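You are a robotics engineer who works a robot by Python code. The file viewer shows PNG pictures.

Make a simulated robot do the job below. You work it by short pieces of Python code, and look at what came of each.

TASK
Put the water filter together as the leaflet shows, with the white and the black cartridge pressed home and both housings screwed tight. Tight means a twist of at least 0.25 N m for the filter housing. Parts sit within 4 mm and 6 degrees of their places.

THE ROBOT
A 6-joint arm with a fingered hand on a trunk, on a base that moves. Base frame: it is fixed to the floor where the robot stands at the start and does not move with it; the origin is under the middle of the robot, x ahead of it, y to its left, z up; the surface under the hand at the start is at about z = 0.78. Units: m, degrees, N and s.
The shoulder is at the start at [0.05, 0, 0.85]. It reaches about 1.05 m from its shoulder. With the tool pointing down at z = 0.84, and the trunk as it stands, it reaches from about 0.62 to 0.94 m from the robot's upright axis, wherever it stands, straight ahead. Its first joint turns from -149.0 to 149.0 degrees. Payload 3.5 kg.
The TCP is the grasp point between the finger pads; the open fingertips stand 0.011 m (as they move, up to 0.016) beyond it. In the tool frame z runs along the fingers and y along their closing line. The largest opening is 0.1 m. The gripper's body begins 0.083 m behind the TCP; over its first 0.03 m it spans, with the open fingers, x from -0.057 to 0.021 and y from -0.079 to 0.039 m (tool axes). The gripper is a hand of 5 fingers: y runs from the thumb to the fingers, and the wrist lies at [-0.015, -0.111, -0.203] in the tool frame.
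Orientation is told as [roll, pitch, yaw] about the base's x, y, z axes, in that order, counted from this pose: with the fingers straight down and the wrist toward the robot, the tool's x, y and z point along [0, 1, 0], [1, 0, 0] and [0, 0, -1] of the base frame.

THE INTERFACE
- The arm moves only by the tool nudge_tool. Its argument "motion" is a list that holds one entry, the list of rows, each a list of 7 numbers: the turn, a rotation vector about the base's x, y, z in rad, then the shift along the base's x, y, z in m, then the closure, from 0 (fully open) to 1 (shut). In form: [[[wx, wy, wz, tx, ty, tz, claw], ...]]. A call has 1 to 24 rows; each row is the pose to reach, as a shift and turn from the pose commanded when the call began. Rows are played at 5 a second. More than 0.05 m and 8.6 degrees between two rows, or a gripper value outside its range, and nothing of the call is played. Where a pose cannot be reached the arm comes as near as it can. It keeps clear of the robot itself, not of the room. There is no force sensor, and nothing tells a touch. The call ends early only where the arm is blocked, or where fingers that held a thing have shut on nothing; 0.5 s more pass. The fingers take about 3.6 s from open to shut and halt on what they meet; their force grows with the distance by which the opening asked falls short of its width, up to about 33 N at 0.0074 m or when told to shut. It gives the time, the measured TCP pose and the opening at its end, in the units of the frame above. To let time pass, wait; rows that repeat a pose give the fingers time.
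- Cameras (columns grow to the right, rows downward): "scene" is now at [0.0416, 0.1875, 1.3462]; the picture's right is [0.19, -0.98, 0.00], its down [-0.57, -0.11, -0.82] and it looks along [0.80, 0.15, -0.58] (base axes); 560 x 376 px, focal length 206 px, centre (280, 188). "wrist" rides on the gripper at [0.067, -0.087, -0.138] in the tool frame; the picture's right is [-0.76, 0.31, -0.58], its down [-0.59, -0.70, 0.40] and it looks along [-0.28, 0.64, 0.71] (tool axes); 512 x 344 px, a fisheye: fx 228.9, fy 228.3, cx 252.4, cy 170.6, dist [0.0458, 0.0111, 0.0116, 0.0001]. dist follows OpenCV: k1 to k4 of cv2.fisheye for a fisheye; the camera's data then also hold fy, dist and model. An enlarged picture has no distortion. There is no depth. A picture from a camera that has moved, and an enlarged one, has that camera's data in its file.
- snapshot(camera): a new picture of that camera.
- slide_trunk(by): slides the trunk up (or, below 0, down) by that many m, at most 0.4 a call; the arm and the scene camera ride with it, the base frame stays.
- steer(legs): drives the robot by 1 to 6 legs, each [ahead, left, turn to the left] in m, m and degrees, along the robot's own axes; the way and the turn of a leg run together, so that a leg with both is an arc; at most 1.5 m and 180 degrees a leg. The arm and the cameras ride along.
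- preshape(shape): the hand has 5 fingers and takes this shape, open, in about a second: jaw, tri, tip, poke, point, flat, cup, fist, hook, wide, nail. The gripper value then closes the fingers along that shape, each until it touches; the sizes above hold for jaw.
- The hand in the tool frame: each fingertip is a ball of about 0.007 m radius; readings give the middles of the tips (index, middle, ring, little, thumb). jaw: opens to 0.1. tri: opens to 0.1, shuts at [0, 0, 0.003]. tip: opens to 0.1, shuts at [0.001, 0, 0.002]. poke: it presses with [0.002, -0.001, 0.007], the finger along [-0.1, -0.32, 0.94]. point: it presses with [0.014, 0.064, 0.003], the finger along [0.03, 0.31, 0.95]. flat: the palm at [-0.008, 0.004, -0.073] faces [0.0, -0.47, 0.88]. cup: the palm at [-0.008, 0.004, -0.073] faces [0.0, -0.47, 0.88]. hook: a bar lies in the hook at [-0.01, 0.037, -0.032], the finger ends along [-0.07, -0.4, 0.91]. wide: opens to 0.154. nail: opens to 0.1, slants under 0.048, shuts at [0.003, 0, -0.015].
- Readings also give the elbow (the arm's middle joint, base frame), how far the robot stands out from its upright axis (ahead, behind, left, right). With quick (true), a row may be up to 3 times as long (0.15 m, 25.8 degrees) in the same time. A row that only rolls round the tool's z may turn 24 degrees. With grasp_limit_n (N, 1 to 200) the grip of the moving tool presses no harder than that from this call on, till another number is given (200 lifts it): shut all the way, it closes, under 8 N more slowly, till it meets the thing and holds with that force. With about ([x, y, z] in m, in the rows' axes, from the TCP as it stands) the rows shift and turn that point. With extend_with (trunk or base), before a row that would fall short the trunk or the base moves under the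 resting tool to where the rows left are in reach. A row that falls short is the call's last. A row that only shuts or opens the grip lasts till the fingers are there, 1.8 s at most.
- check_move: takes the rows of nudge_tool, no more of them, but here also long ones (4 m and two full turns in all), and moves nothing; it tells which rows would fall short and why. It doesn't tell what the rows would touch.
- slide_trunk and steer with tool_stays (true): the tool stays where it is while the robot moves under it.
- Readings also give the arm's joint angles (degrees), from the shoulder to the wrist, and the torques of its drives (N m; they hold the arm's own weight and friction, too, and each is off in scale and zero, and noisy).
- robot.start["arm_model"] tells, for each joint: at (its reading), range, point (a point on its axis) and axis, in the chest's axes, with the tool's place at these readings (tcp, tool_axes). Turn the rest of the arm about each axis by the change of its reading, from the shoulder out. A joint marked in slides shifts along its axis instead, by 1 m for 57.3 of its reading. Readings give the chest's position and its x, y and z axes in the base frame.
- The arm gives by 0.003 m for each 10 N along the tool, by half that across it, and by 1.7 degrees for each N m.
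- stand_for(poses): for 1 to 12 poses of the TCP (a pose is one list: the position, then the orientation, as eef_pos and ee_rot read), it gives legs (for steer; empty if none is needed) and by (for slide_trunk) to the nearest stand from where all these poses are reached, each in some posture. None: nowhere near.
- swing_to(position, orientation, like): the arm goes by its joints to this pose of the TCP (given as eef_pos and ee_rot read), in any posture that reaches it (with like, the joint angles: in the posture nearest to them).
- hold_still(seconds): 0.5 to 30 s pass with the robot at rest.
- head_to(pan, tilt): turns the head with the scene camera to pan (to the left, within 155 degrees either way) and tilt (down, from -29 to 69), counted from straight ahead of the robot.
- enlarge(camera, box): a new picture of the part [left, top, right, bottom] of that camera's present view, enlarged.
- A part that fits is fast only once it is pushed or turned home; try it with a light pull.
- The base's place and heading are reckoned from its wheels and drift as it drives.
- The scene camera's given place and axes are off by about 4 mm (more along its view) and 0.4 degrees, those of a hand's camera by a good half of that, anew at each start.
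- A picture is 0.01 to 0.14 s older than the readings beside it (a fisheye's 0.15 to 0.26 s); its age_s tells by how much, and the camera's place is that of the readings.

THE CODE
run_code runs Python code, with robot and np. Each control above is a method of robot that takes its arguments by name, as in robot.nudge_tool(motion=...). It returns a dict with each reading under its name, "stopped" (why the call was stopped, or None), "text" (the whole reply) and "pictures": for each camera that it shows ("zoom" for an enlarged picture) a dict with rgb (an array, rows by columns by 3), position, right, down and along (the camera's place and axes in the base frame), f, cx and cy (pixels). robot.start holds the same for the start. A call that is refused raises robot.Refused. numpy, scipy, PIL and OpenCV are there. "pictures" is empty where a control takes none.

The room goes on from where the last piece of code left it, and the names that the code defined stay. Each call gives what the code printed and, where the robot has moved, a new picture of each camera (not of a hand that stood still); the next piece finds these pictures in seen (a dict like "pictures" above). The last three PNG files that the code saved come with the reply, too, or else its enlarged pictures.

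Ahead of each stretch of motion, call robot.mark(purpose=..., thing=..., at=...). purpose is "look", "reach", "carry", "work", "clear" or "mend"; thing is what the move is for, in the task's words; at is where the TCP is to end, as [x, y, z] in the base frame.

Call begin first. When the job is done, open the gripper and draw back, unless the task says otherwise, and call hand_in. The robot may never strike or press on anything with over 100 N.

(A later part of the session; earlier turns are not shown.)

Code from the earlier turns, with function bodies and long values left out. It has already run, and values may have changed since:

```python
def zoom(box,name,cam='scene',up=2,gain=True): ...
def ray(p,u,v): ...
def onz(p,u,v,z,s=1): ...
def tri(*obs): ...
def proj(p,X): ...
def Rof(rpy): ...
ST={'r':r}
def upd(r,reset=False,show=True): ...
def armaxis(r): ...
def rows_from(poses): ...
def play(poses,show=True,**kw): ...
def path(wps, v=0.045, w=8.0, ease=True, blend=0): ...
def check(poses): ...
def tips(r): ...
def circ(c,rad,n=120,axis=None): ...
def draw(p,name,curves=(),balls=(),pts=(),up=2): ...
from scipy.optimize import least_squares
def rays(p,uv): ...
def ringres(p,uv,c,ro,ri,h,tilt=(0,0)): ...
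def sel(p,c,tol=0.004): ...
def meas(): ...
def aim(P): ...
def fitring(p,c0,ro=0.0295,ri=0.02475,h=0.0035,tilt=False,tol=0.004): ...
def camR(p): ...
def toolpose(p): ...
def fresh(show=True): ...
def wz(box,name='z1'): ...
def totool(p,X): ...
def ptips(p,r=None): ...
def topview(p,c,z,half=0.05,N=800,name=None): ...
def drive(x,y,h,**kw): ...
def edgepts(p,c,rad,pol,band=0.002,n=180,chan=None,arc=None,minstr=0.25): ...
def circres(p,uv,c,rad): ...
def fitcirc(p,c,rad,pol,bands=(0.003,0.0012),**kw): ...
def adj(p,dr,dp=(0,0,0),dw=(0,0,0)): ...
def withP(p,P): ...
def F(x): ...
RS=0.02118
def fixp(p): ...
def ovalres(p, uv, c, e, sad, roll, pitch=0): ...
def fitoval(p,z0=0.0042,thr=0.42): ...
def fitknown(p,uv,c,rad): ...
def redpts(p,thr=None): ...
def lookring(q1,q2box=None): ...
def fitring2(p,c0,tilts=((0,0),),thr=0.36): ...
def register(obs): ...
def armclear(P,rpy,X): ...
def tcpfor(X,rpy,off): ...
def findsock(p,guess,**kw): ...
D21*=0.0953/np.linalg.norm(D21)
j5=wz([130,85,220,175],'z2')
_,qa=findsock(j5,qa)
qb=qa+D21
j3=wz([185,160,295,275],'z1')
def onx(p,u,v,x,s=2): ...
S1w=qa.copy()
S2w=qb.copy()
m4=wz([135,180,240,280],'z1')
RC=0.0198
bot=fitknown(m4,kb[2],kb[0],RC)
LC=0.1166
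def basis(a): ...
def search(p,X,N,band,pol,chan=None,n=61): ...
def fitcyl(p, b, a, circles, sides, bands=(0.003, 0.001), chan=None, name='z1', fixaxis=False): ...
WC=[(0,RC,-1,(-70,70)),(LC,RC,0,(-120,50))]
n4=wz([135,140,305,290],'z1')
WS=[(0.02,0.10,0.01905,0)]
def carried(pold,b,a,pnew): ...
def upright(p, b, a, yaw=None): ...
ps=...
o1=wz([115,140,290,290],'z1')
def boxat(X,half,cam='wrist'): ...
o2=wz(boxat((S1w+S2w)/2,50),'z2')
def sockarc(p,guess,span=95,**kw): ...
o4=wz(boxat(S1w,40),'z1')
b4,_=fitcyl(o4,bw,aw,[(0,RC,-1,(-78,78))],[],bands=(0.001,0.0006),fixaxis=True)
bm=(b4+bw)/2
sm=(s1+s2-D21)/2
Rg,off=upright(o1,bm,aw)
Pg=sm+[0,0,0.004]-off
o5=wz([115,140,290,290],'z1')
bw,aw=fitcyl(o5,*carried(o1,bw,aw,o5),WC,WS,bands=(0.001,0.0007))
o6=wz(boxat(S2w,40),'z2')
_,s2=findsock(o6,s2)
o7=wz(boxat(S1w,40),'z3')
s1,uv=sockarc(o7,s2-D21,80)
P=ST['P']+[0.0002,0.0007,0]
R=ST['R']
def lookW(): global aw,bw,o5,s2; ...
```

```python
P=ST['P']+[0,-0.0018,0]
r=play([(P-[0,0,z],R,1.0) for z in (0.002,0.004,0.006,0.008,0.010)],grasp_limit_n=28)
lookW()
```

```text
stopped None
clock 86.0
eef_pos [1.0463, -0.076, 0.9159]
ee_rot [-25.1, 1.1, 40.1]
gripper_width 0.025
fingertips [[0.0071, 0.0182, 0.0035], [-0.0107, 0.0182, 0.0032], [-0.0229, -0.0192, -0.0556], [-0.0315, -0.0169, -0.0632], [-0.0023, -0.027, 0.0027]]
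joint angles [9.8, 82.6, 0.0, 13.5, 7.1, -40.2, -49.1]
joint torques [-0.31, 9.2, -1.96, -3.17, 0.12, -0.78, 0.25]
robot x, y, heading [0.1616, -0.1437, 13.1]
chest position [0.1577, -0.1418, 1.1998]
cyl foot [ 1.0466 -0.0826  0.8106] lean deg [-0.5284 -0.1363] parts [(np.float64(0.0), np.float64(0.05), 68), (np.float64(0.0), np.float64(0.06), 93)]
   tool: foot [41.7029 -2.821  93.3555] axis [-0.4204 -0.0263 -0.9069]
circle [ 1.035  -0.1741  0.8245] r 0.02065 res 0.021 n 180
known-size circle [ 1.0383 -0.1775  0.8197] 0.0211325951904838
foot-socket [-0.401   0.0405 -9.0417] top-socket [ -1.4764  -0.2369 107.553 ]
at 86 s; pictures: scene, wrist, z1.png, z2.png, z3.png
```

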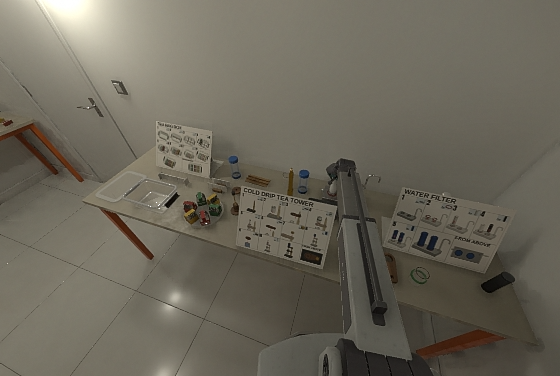

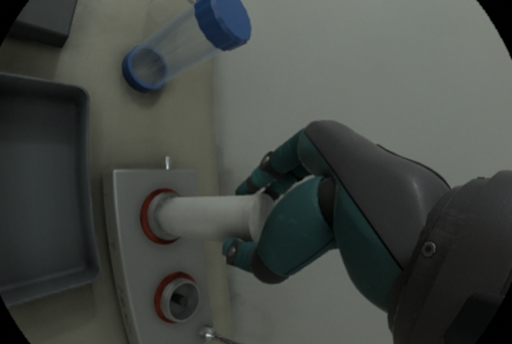

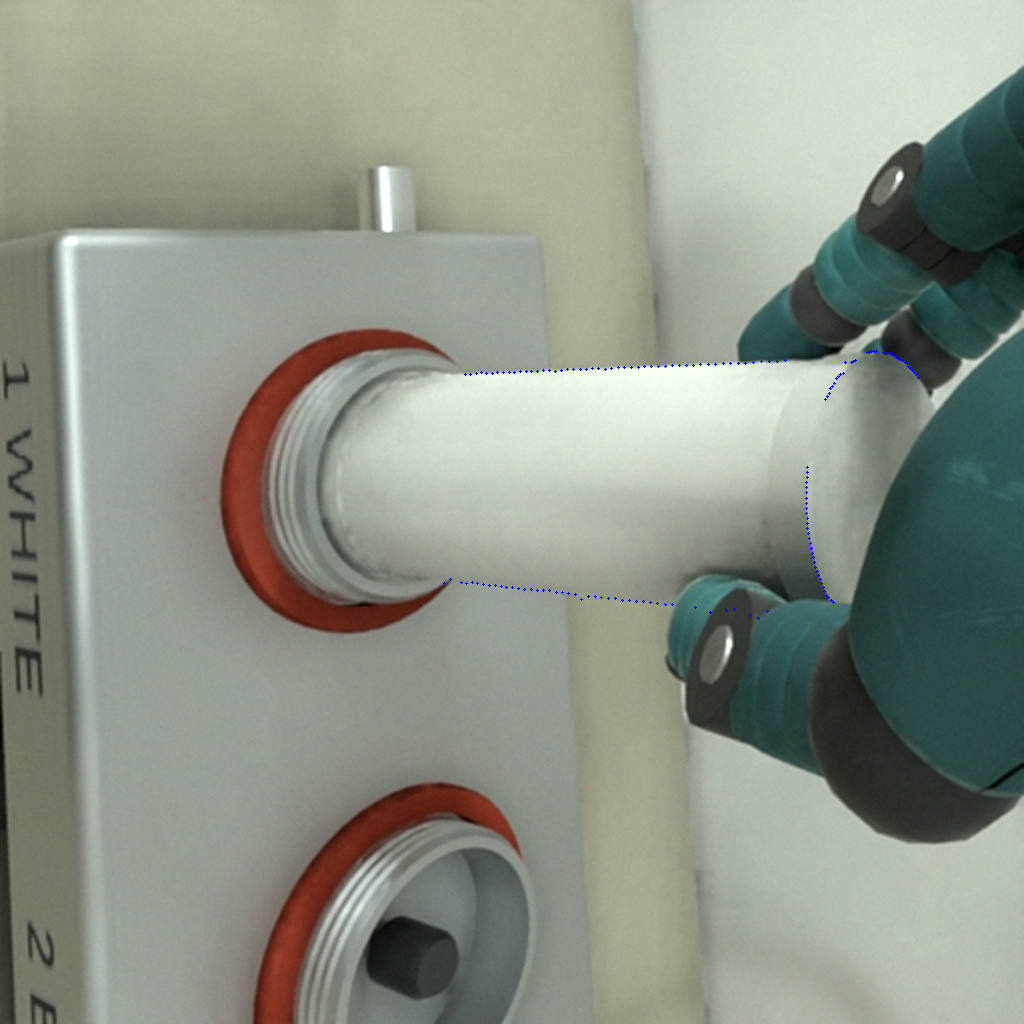

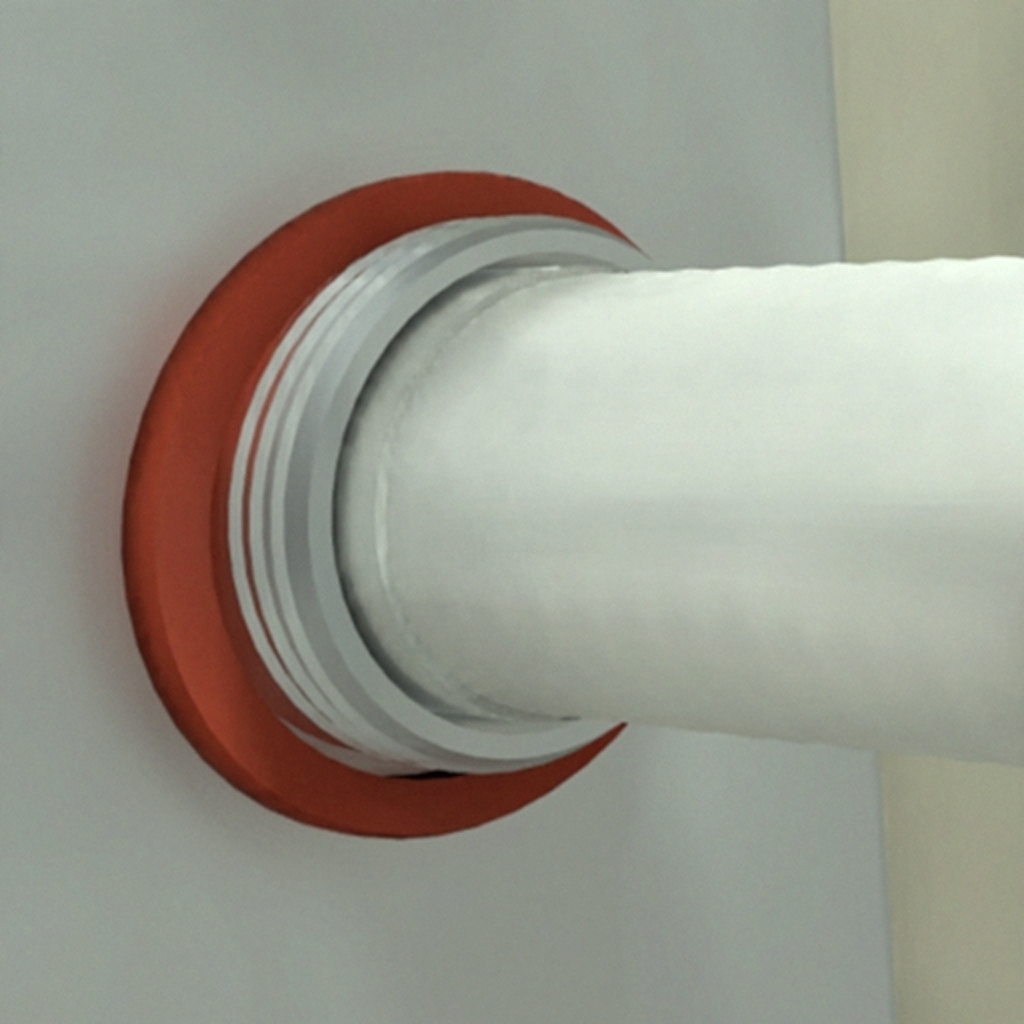

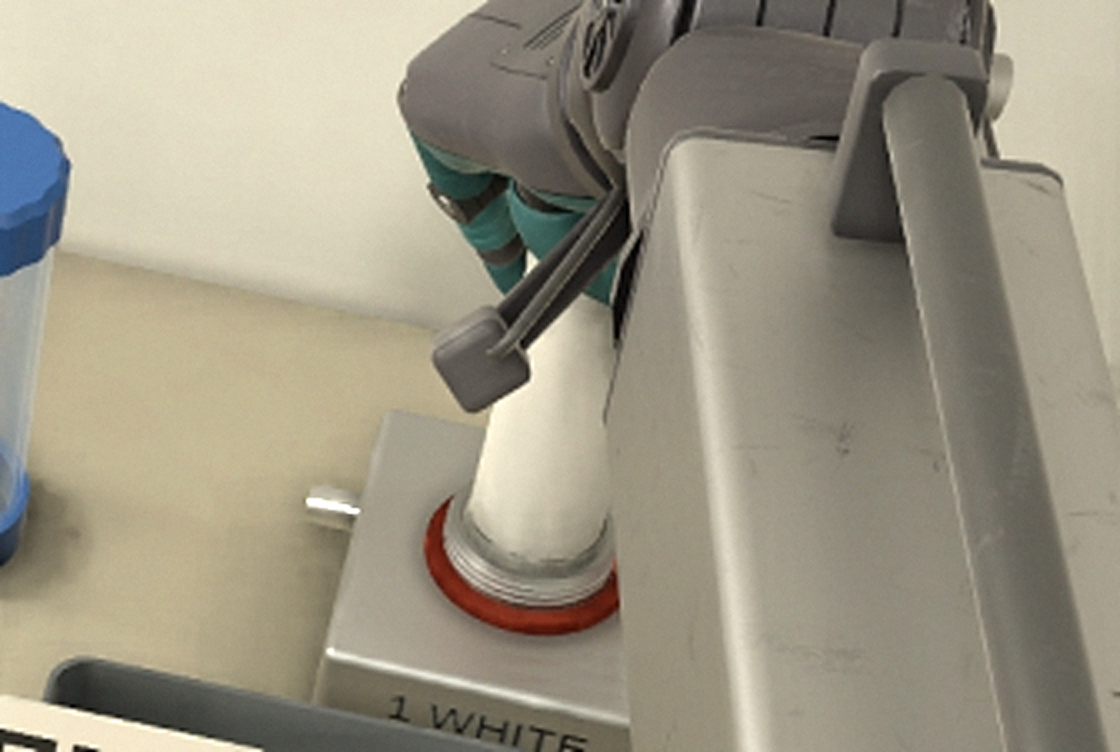

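```python
P=ST['P']+[0.0015,0,0]
r=play([(P-[0,0,z],R,1.0) for z in (0.002,0.004,0.006,0.008,0.010)],grasp_limit_n=33)
lookW()
```

```text
stopped None
clock 87.4
eef_pos [1.0468, -0.0762, 0.9099]
ee_rot [-25.0, 0.8, 40.2]
gripper_width 0.022
fingertips [[0.0151, 0.0146, 0.0039], [-0.0168, 0.016, 0.0028], [-0.0229, -0.0192, -0.0556], [-0.0315, -0.0169, -0.0632], [-0.0061, -0.0256, 0.0012]]
joint angles [9.8, 82.0, 0.0, 13.7, 7.5, -39.7, -49.4]
joint torques [0.68, 1.81, -2.15, 2.73, 0.02, -1.37, 0.13]
robot x, y, heading [0.1615, -0.1437, 13.1]
chest position [0.1572, -0.1415, 1.2004]
cyl foot [ 1.0477 -0.0841  0.7962] lean deg [0.8913 0.1154] parts [(np.float64(0.02), np.float64(0.11), 69), (np.float64(-0.01), np.float64(0.06), 95)]
   tool: foot [42.511  -4.0331 97.8639] axis [-0.4293 -0.0043 -0.9032]
circle [ 1.0372 -0.1768  0.8197] r 0.02082 res 0.018 n 180
known-size circle [ 1.0394 -0.1791  0.8165] 0.01804997409077594
foot-socket [ -0.3719   0.1266 -20.3426] top-socket [ 1.442   0.3614 96.2431]
at 87 s; pictures: scene, wrist, z1.png, z2.png, z3.png
```

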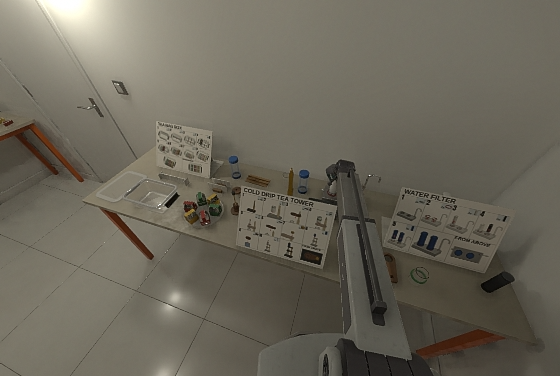

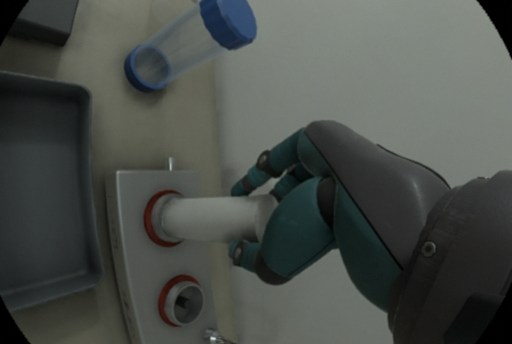

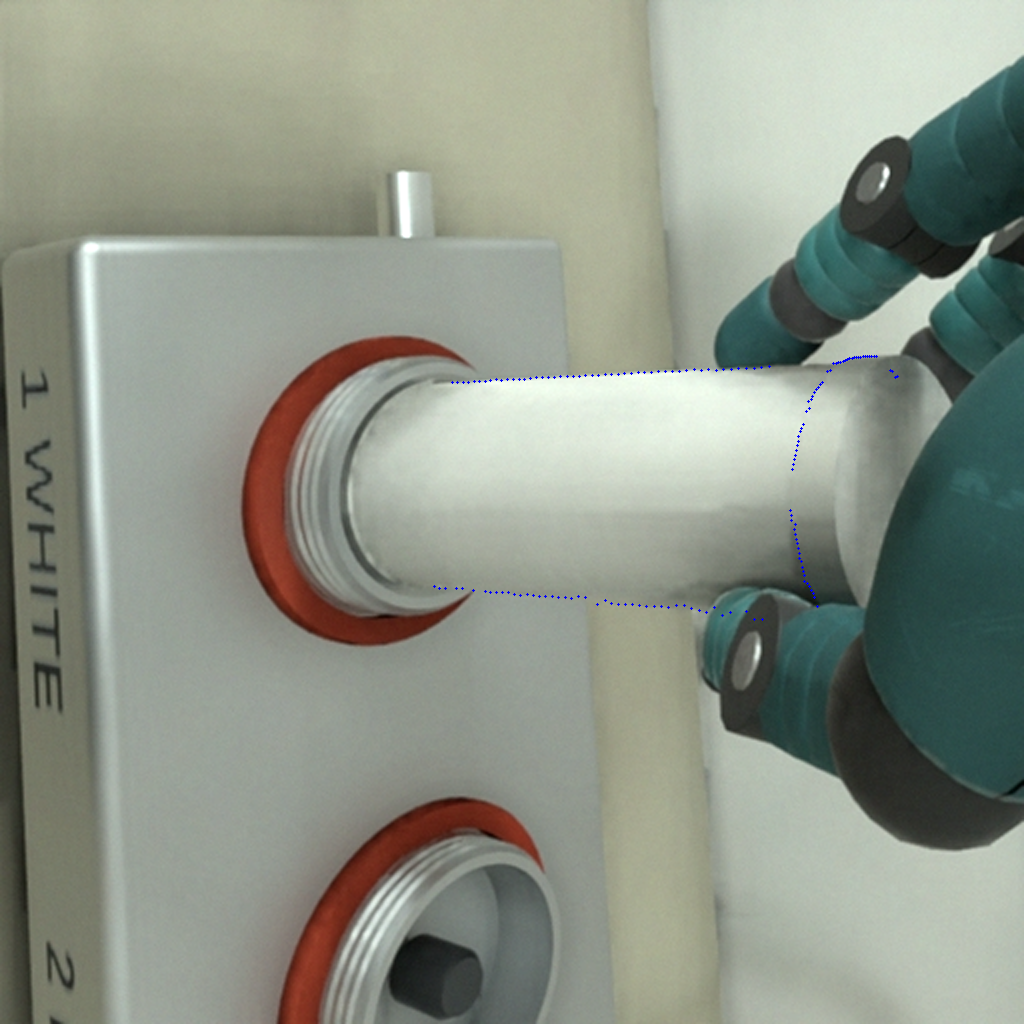

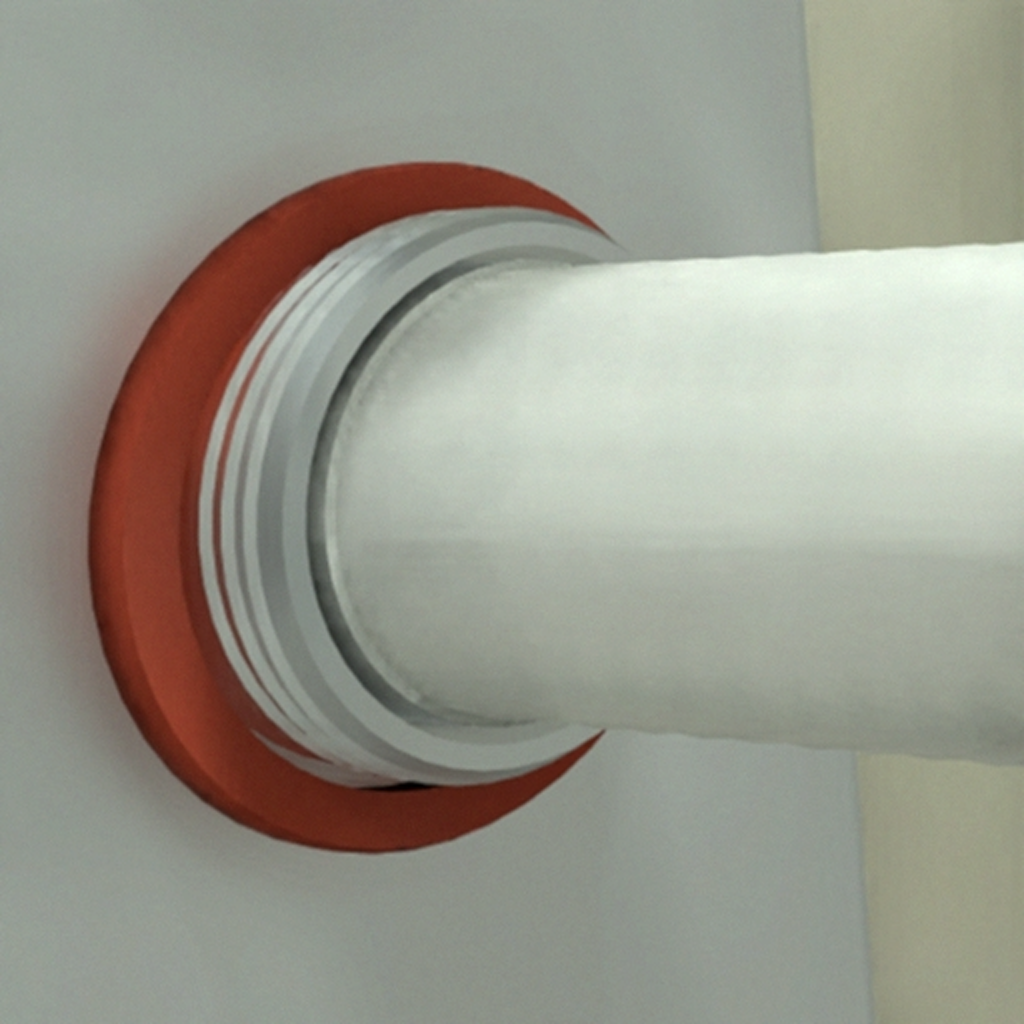

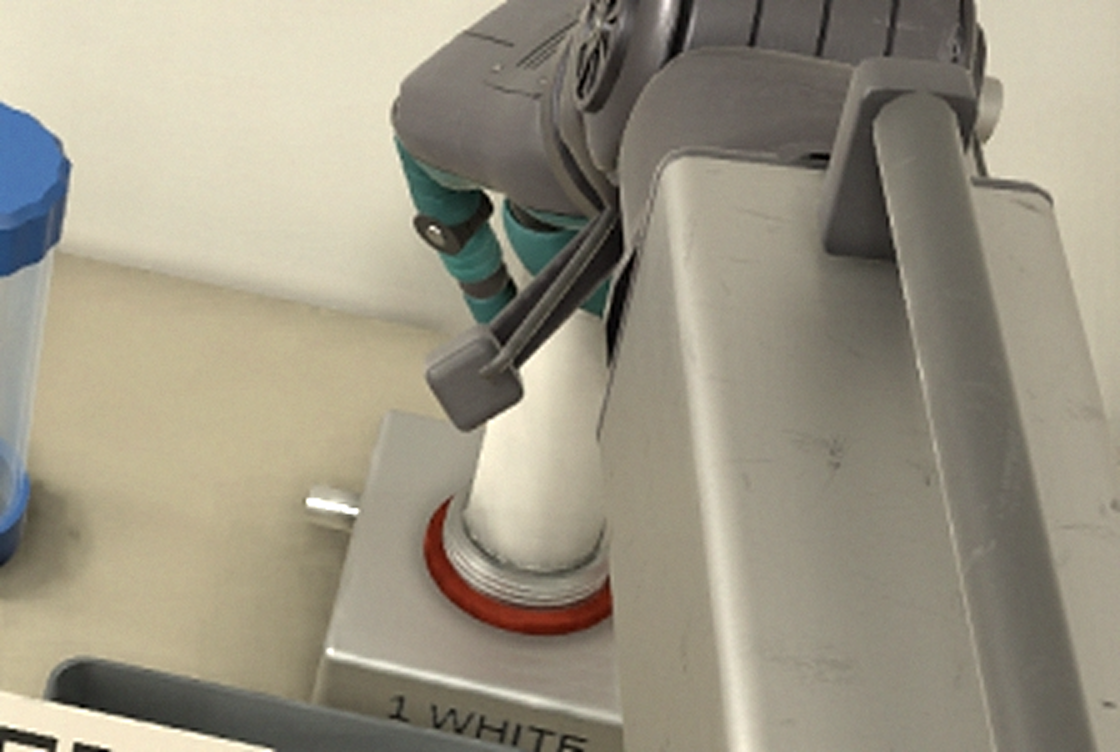

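```python
s1=s2-D21
o8=wz([225,175,300,255],'z2')
bw,aw=fitcyl(o5,s1-[0,0,0.0125],[0.008,0,1],[(LC,RC,0,(-150,50))],[(0.025,0.10,0.01905,0)],bands=(0.0015,0.0007))
print('foot-socket',(bw-s1)*1000)
# height of the foot cap, from the free-standing views, and its present level against the rim
def hat(p,u,v,c,rad,s=2):
    o,d=ray(p,u/s,v/s);o2=o[:2]-c[:2];A=d[:2]@d[:2];B=2*o2@d[:2];C=o2@o2-rad**2;t=(-B-np.sqrt(B*B-4*A*C))/(2*A);return (o+t*d)[2]-c[2]
print('foot cap height',hat(m4,192,470,bot,RC),'top cap lower edge',hat(m4,650,470,bot,RC))
o7=wz(boxat(S1w,40),'z3');print('foot cap top vs rim',hat(o7,327,525,s1,RC))
k=fitcirc(j5,qa-[0,0,0.002],0.0048,0,bands=(0.001,0.0005));print(qa);fitknown(j5,k[2],k[0],k[1])
for z in (0.001,0.002,0.003,0.004): print(z,(onz(j3,527,482,qb[2]-z,2)-qb)*1000)
```

```text
cyl foot [ 1.0481 -0.0841  0.8031] lean deg [0.5663 0.154 ] parts [(np.float64(0.0), np.float64(0.04), 64), (np.float64(-0.0), np.float64(0.06), 91)]
   tool: foot [39.3414 -3.852  91.7211] axis [-0.4255 -0.0082 -0.9049]
foot-socket [  0.0421   0.103  -13.4403]
foot cap height 0.014803066970258016 top cap lower edge 0.11022034908234257
foot cap top vs rim 0.000824678313343763
circle [ 1.0453 -0.0796  0.8253] r 0.00483 res 0.016 n 167
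[ 1.0453 -0.0796  0.8273]
known-size circle [ 1.0453 -0.0796  0.8253] 0.016325695721412965
0.001 [-0.9011  0.4779 -1.    ]
0.002 [-0.2141  0.2591 -2.    ]
0.003 [ 0.4729  0.0403 -3.    ]
0.004 [ 1.1598 -0.1784 -4.    ]
at 87 s; pictures: z2.png, z1.png, z3.png
```

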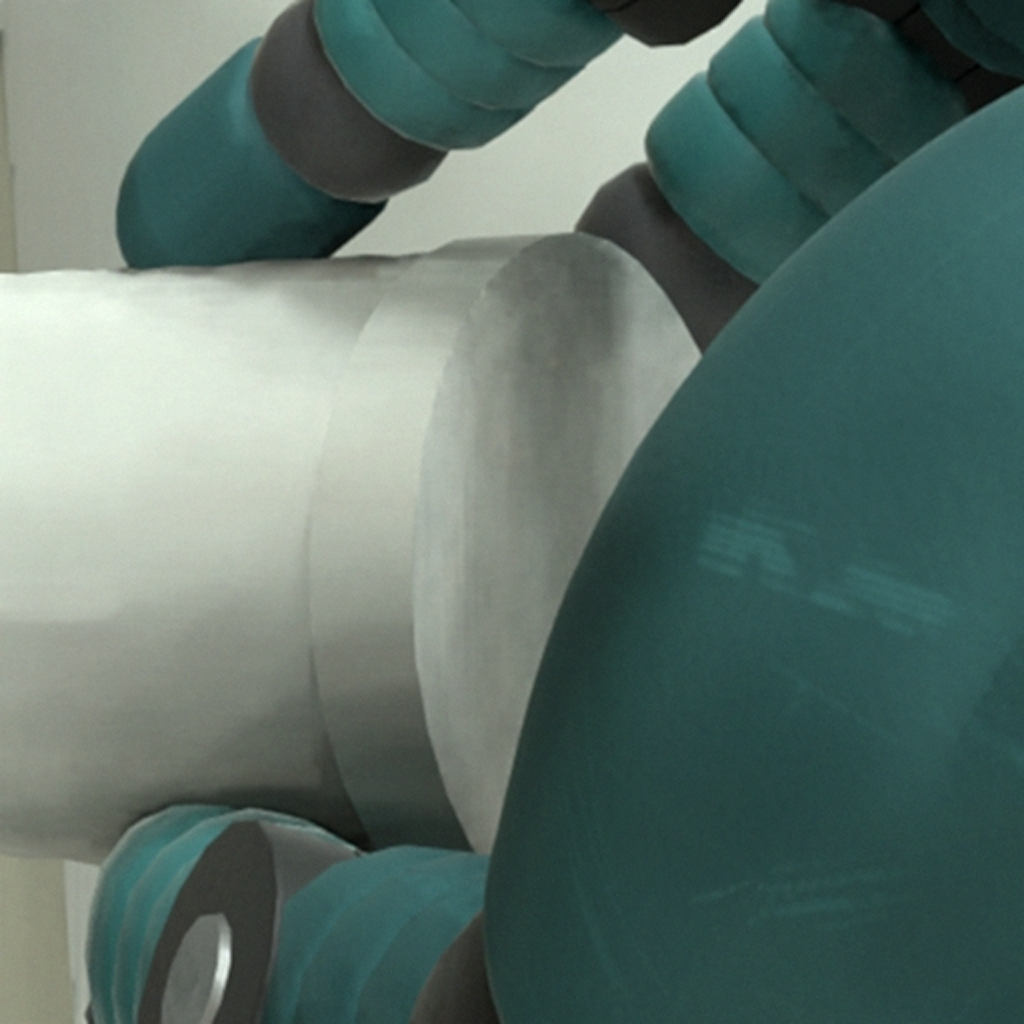

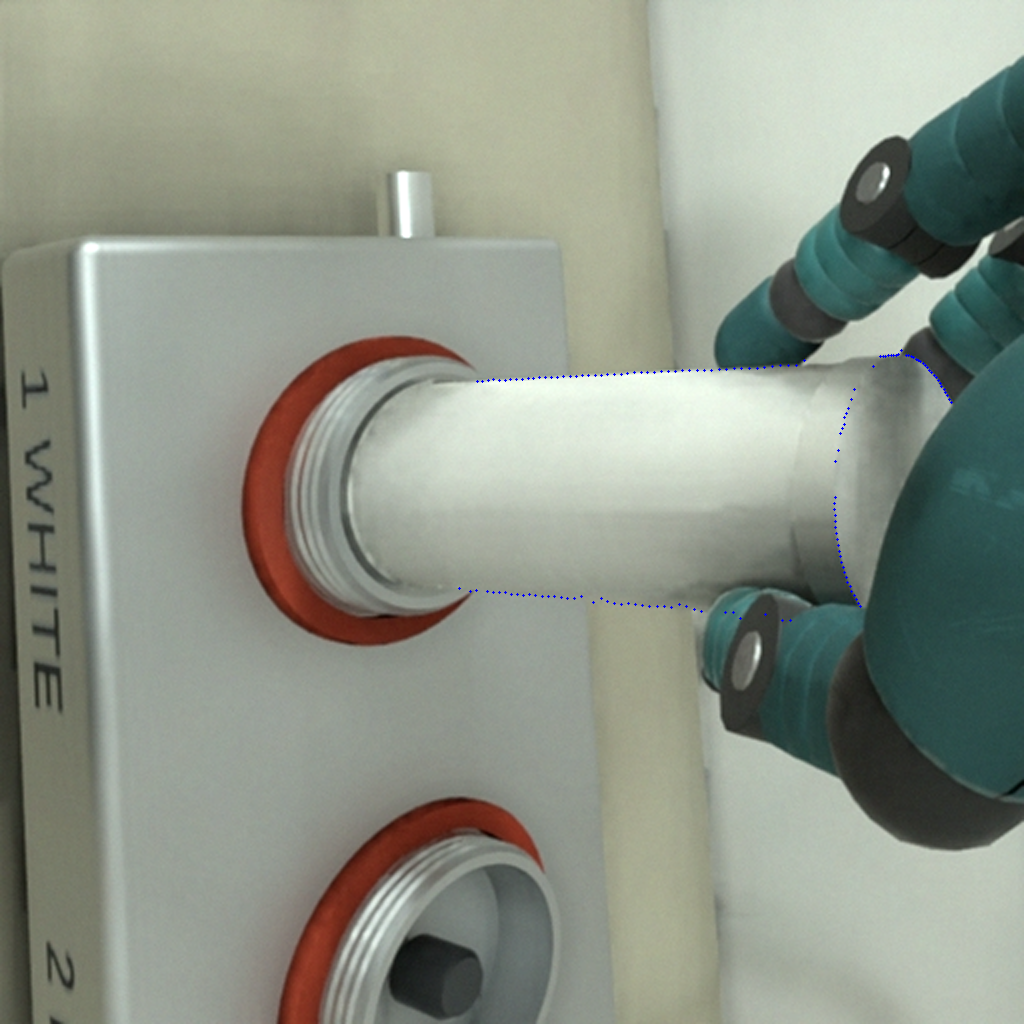

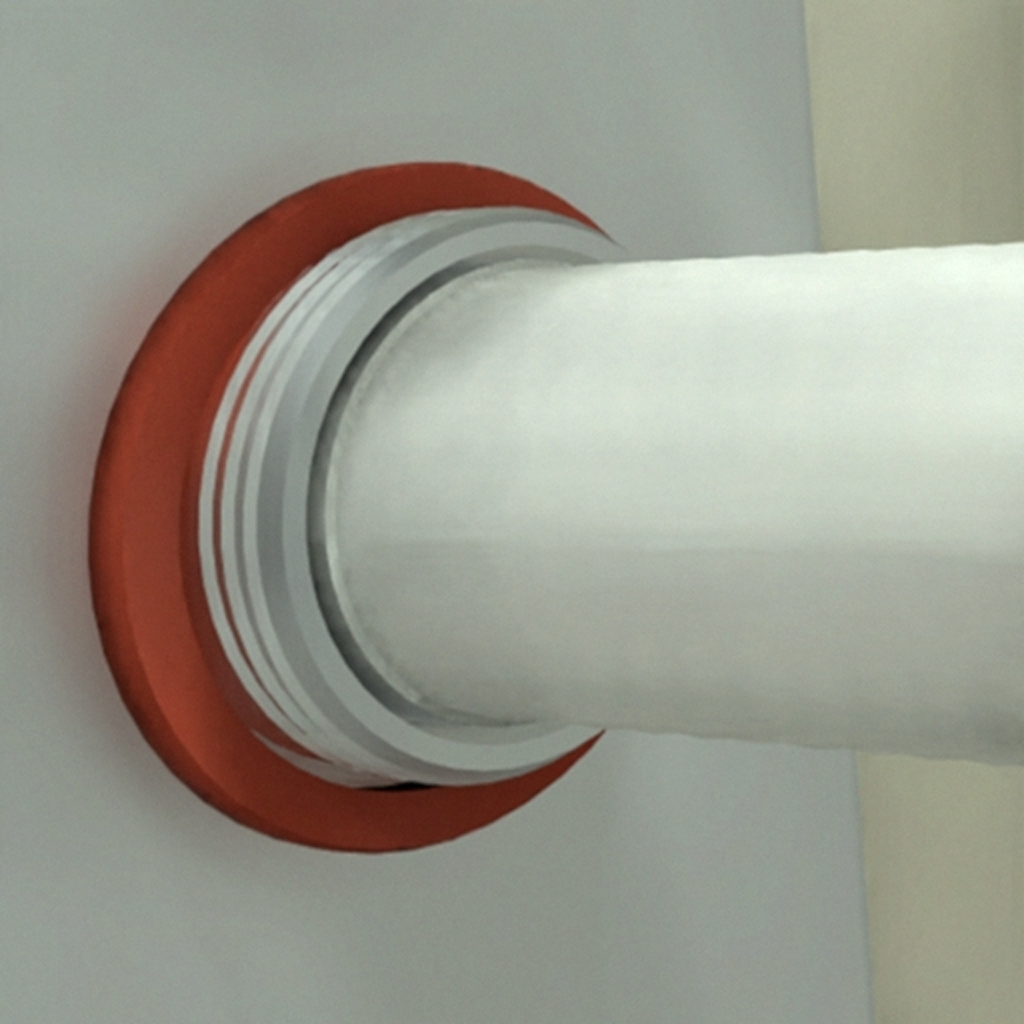

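```python
def lookW(depth):
    global o5,bw,aw,s2,s1,o7
    o6=wz(boxat(S2w,40),'z2');_,s2=findsock(o6,s2,bands=(0.004,0.002,0.001));s1=s2-D21
    o5=wz([115,140,290,290],'z1');bw,aw=fitcyl(o5,s1-[0,0,depth],[0.004,0,1],[(LC,RC,0,(-150,50))],[(0.025,0.10,0.01905,0)],bands=(0.0018,0.0007))
    o7=wz(boxat(S1w,40),'z2');print('foot-socket',(bw-s1)*1000,'top-socket',(bw+aw*LC-s1)*1000)
    zoom(boxat(S1w+[0,0,0.05],28,'scene'),'z3')
P=ST['P']+[-0.0006,0,0]
r=play([(P-[0,0,z],R,1.0) for z in (0.002,0.004,0.006,0.008)])
lookW(0.0155)
```

```text
stopped None
clock 88.5
eef_pos [1.046, -0.074, 0.9091]
ee_rot [-25.3, 0.6, 40.1]
gripper_width 0.0224
fingertips [[0.0134, 0.0152, 0.0028], [-0.0168, 0.016, 0.0028], [-0.0229, -0.0192, -0.0556], [-0.0315, -0.0169, -0.0632], [-0.0071, -0.0266, 0.0025]]
joint angles [9.7, 81.7, 0.0, 13.7, 7.4, -39.2, -49.3]
joint torques [0.4, -10.51, -1.78, 5.03, -0.23, -3.04, 0.21]
robot x, y, heading [0.1616, -0.1437, 13.1]
chest position [0.1562, -0.1407, 1.1997]
circle [ 1.0383 -0.1782  0.8165] r 0.01987 res 0.449 n 153
known-size circle [ 1.0468 -0.1871  0.8052] 0.4677037379191701
cyl foot [ 1.0516 -0.0898  0.7903] lean deg [ 1.5387 -0.7887] parts [(np.float64(-0.02), np.float64(0.33), 58), (np.float64(-0.07), np.float64(0.28), 74)]
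   tool: foot [35.463  -4.9203 98.8315] axis [-0.4509  0.0008 -0.8926]
foot-socket [ -3.8293   2.4383 -14.856 ] top-socket [ -0.698    0.8332 101.6909]
at 89 s; pictures: scene, wrist, z1.png, z2.png, z3.png
```

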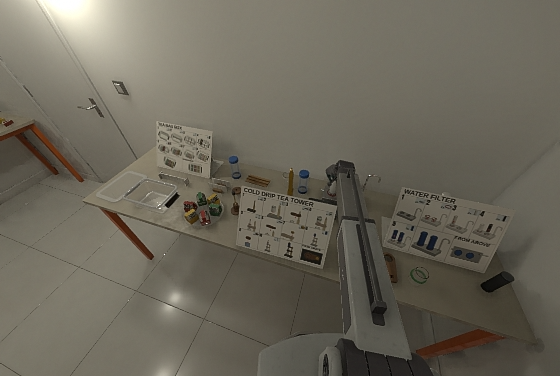

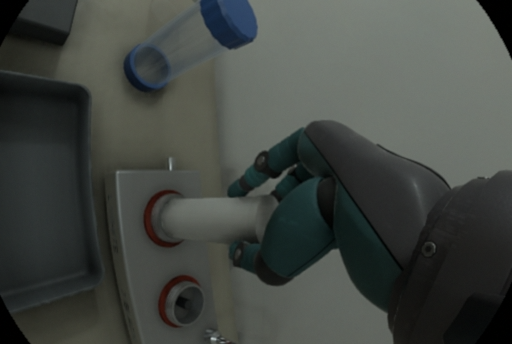

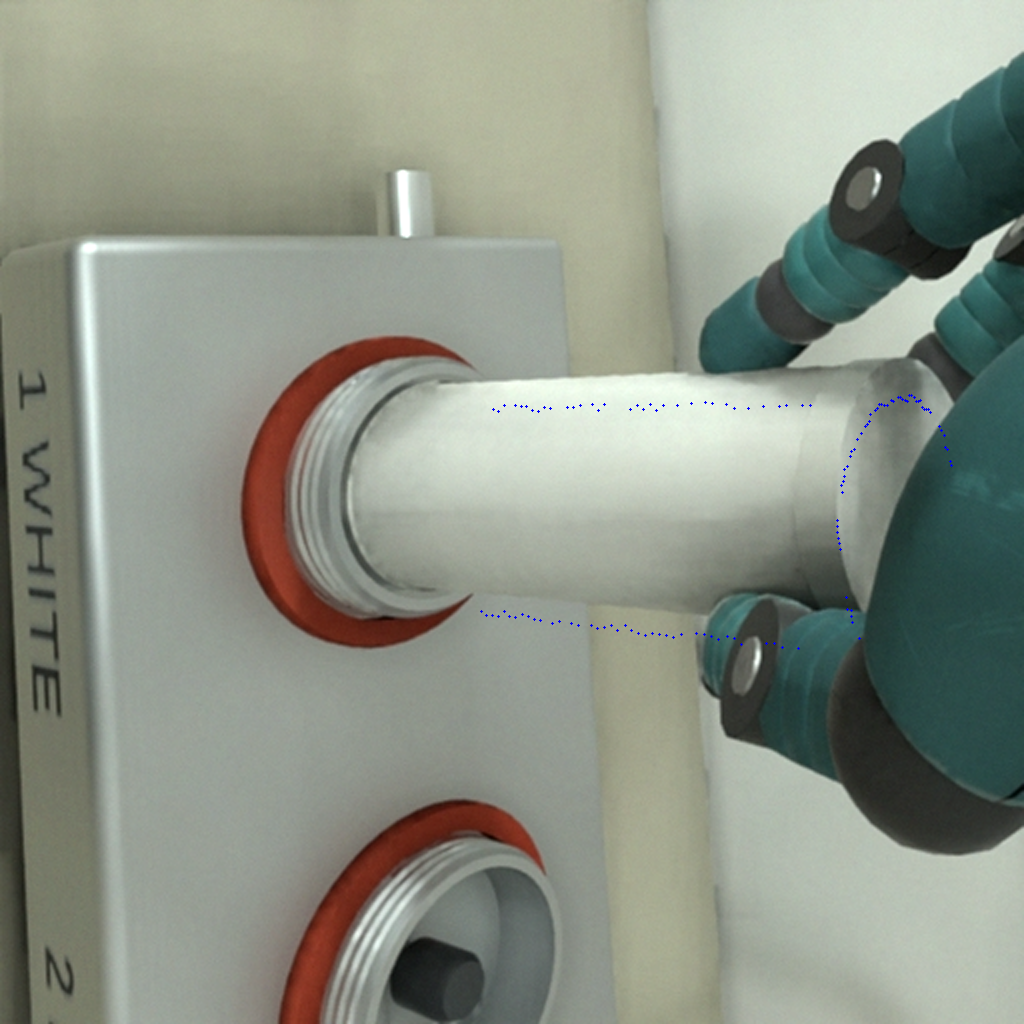

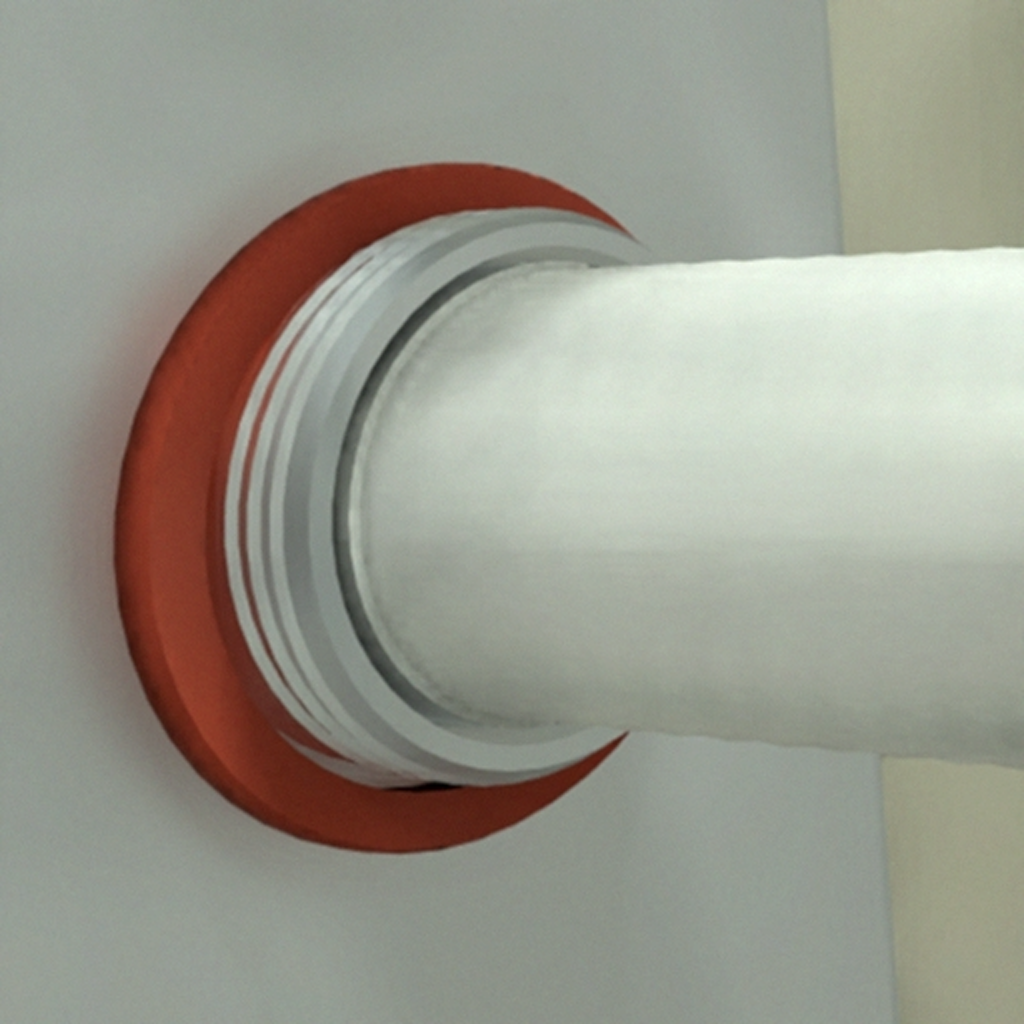

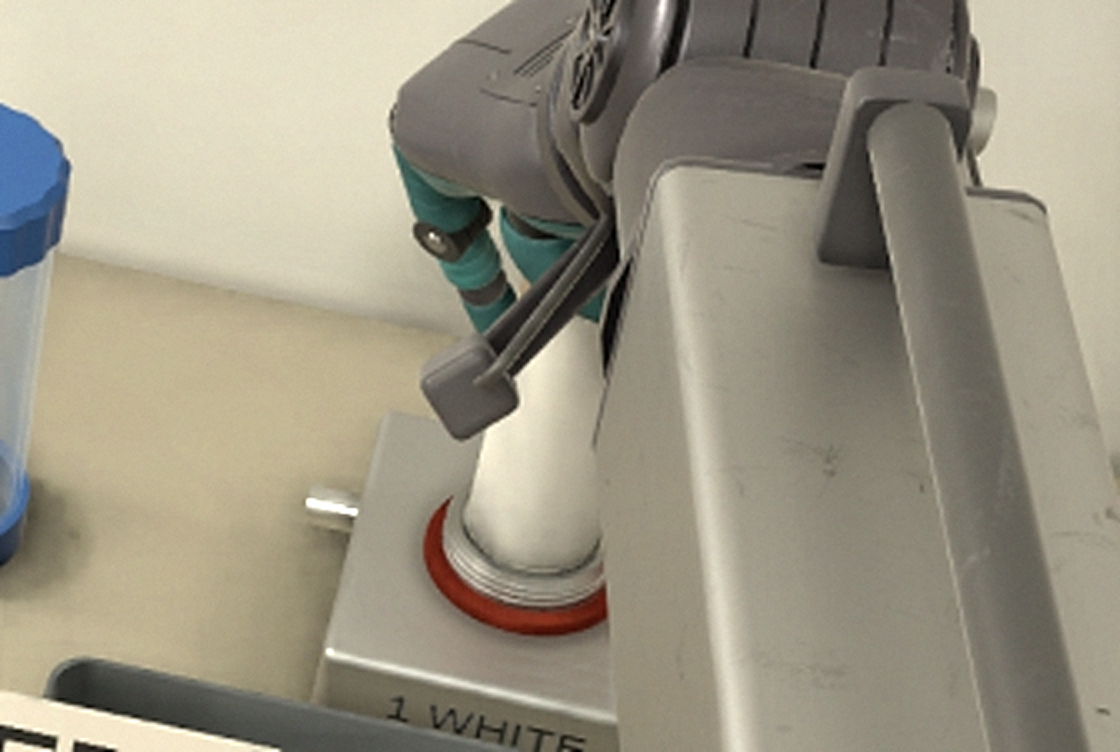

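```python
o6=wz(boxat(S2w,40),'z2');_,s2=findsock(o6,[1.0405,-0.181,0.809],bands=(0.004,0.002,0.001));s1=s2-D21
bw,aw=fitcyl(o5,s1-[0,0,0.0138],[0.004,0,1],[(LC,RC,0,(-150,50))],[(0.025,0.10,0.01905,0)],bands=(0.0018,0.0007));print('foot-socket',(bw-s1)*1000)
print('cap line',hat(o7,350,525,s1,RC))
def floordepth(p,c):
    az=np.degrees(np.arctan2(*(p['position']-c)[[1,0]]))
    uv=edgepts(p,c-[0,0,0.0155],RS,0,0.0018,arc=(az+180-50,az+180+50))
    s=least_squares(lambda x:1000*circres(p,uv,c-[0,0,x[0]],RS),[0.0155],loss='cauchy',f_scale=0.1,x_scale=0.001);print('floor depth',s.x*1000,np.median(abs(s.fun)));return uv
uv=floordepth(o6,s2);floordepth(j5,qa)
draw(o6,'z2',pts=uv,curves=[circ(s2-[0,0,0.016],0.0062,40),circ(s2-[0,0,0.002],0.0048,40)])
e=wz(boxat(s2,25),'z3')
```

```text
circle [ 1.0391 -0.1794  0.809 ] r 0.02128 res 0.029 n 180
known-size circle [ 1.0385 -0.1788  0.8098] 0.028262483952670725
cyl foot [ 1.0475 -0.0841  0.7961] lean deg [-0.07    0.0659] parts [(np.float64(0.01), np.float64(0.06), 66), (np.float64(-0.0), np.float64(0.06), 89)]
   tool: foot [39.2859 -4.4818 90.5855] axis [-0.4244 -0.0111 -0.9054]
foot-socket [  0.3248  -0.1789 -13.6812]
cap line 0.00037710548233893526
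floor depth [16.3701] 0.057331455015990906
floor depth [16.4157] 0.04080104845025252
at 89 s; pictures: z1.png, z2.png, z3.png
```

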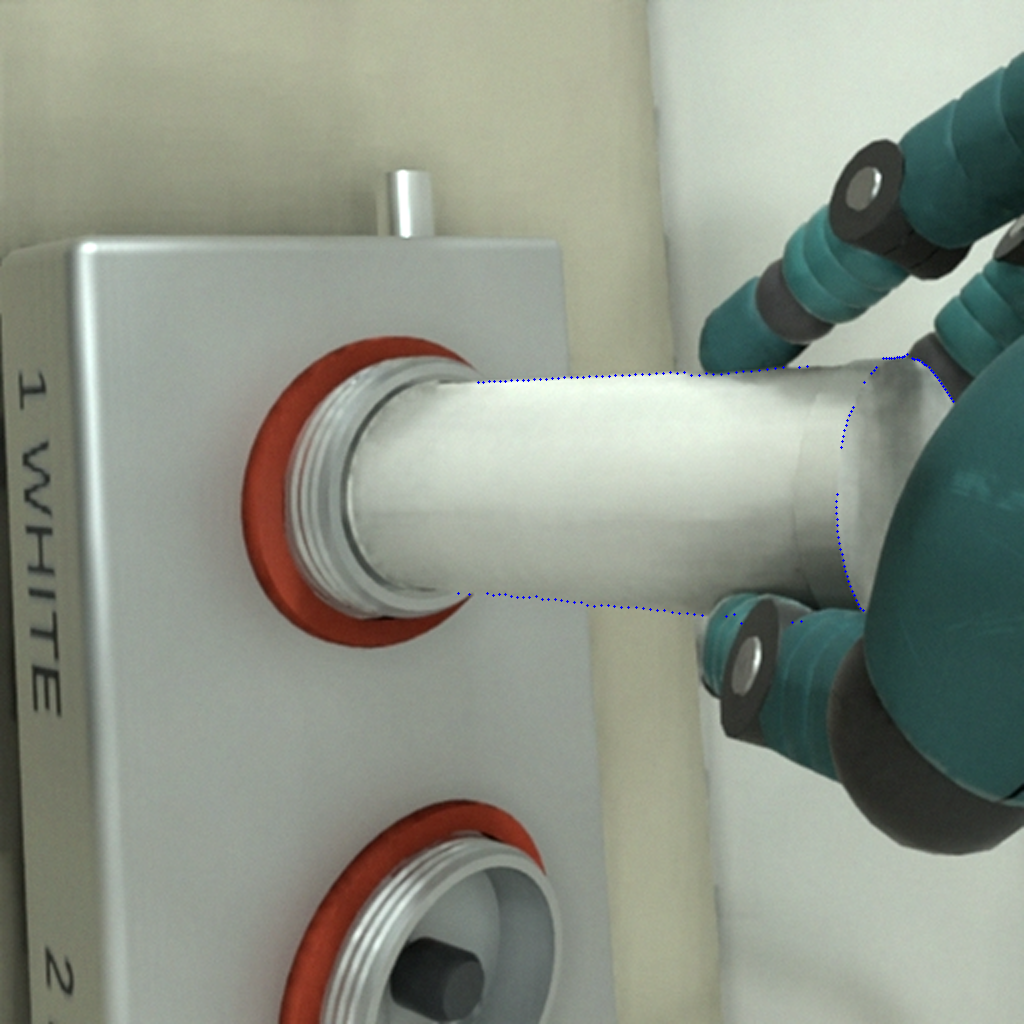

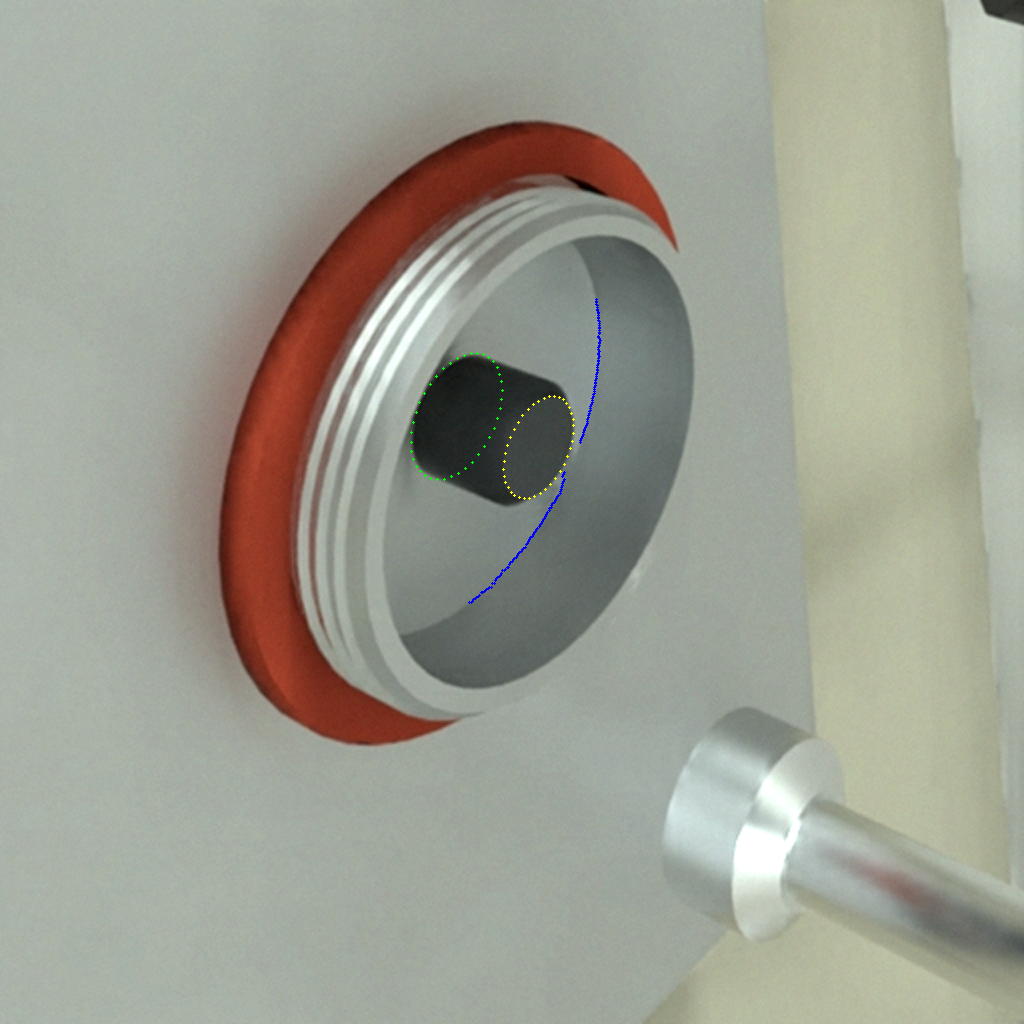

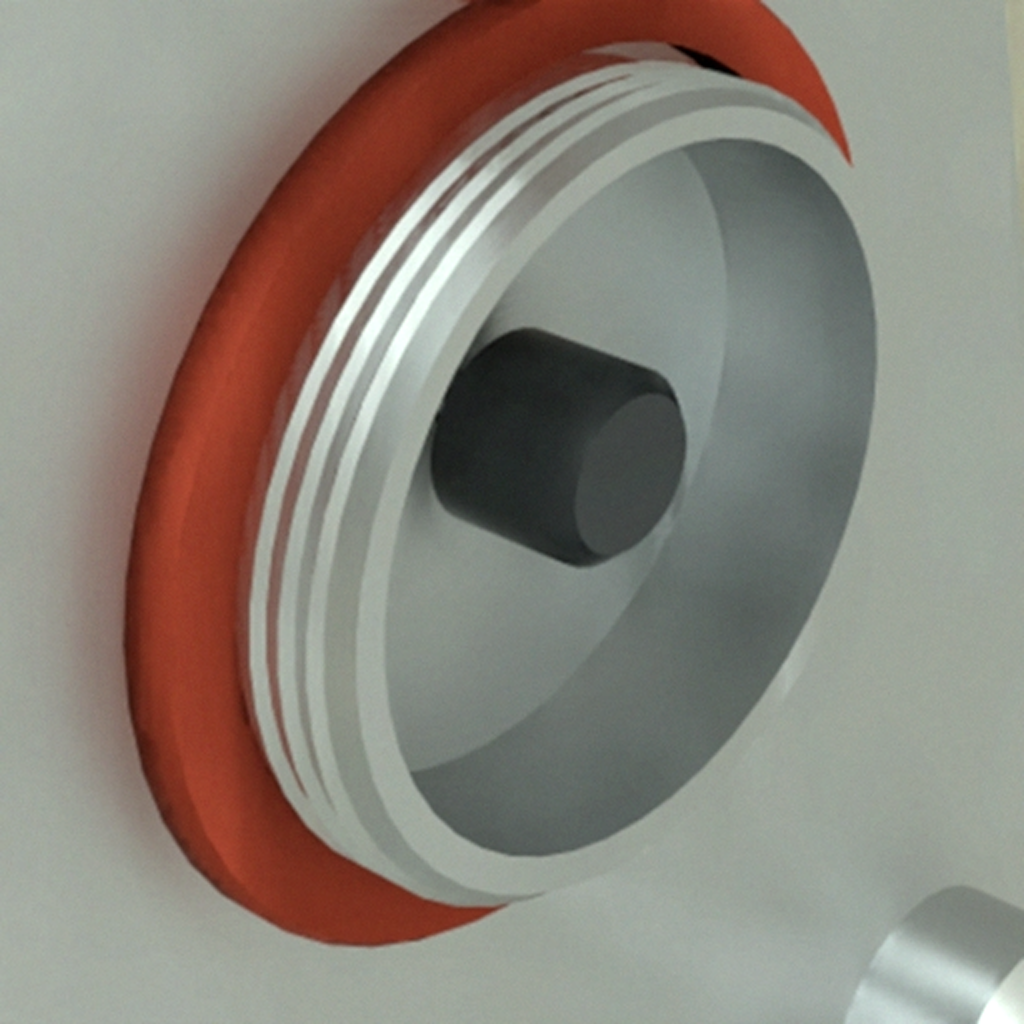

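```python
P=ST['P'].copy()
r=play([(P-[0,0,z],R,1.0) for z in (0.002,0.004,0.006)])
s2=s2-[0,0,0.005]
lookW(0.0142)
```

```text
stopped None
clock 89.5
eef_pos [1.0467, -0.0748, 0.9001]
ee_rot [-25.0, 0.6, 40.0]
gripper_width 0.0225
fingertips [[0.0144, 0.0153, 0.0035], [-0.0159, 0.0143, 0.0022], [-0.0229, -0.0192, -0.0556], [-0.0315, -0.0169, -0.0632], [-0.0089, -0.0255, 0.001]]
joint angles [9.8, 81.0, 0.0, 13.7, 7.9, -38.6, -49.7]
joint torques [0.03, -0.69, -1.77, -0.28, 0.04, -2.01, 0.12]
robot x, y, heading [0.1617, -0.1437, 13.1]
chest position [0.157, -0.1425, 1.1999]
circle [ 1.0385 -0.1788  0.8048] r 0.02423 res 0.036 n 96
known-size circle [ 1.022  -0.1615  0.8277] 0.031773532957957845
cyl foot [ 1.0333 -0.0662  0.8152] lean deg [-1.2482 -0.3303] parts [(np.float64(-0.01), np.float64(0.21), 30), (np.float64(0.01), np.float64(0.25), 87)]
   tool: foot [49.1586 -4.1272 58.3218] axis [-0.415  -0.0321 -0.9093]
foot-socket [  2.6445   0.4099 -12.5255] top-socket [  0.1042  -0.2621 104.0449]
at 90 s; pictures: scene, wrist, z1.png, z2.png, z3.png
```

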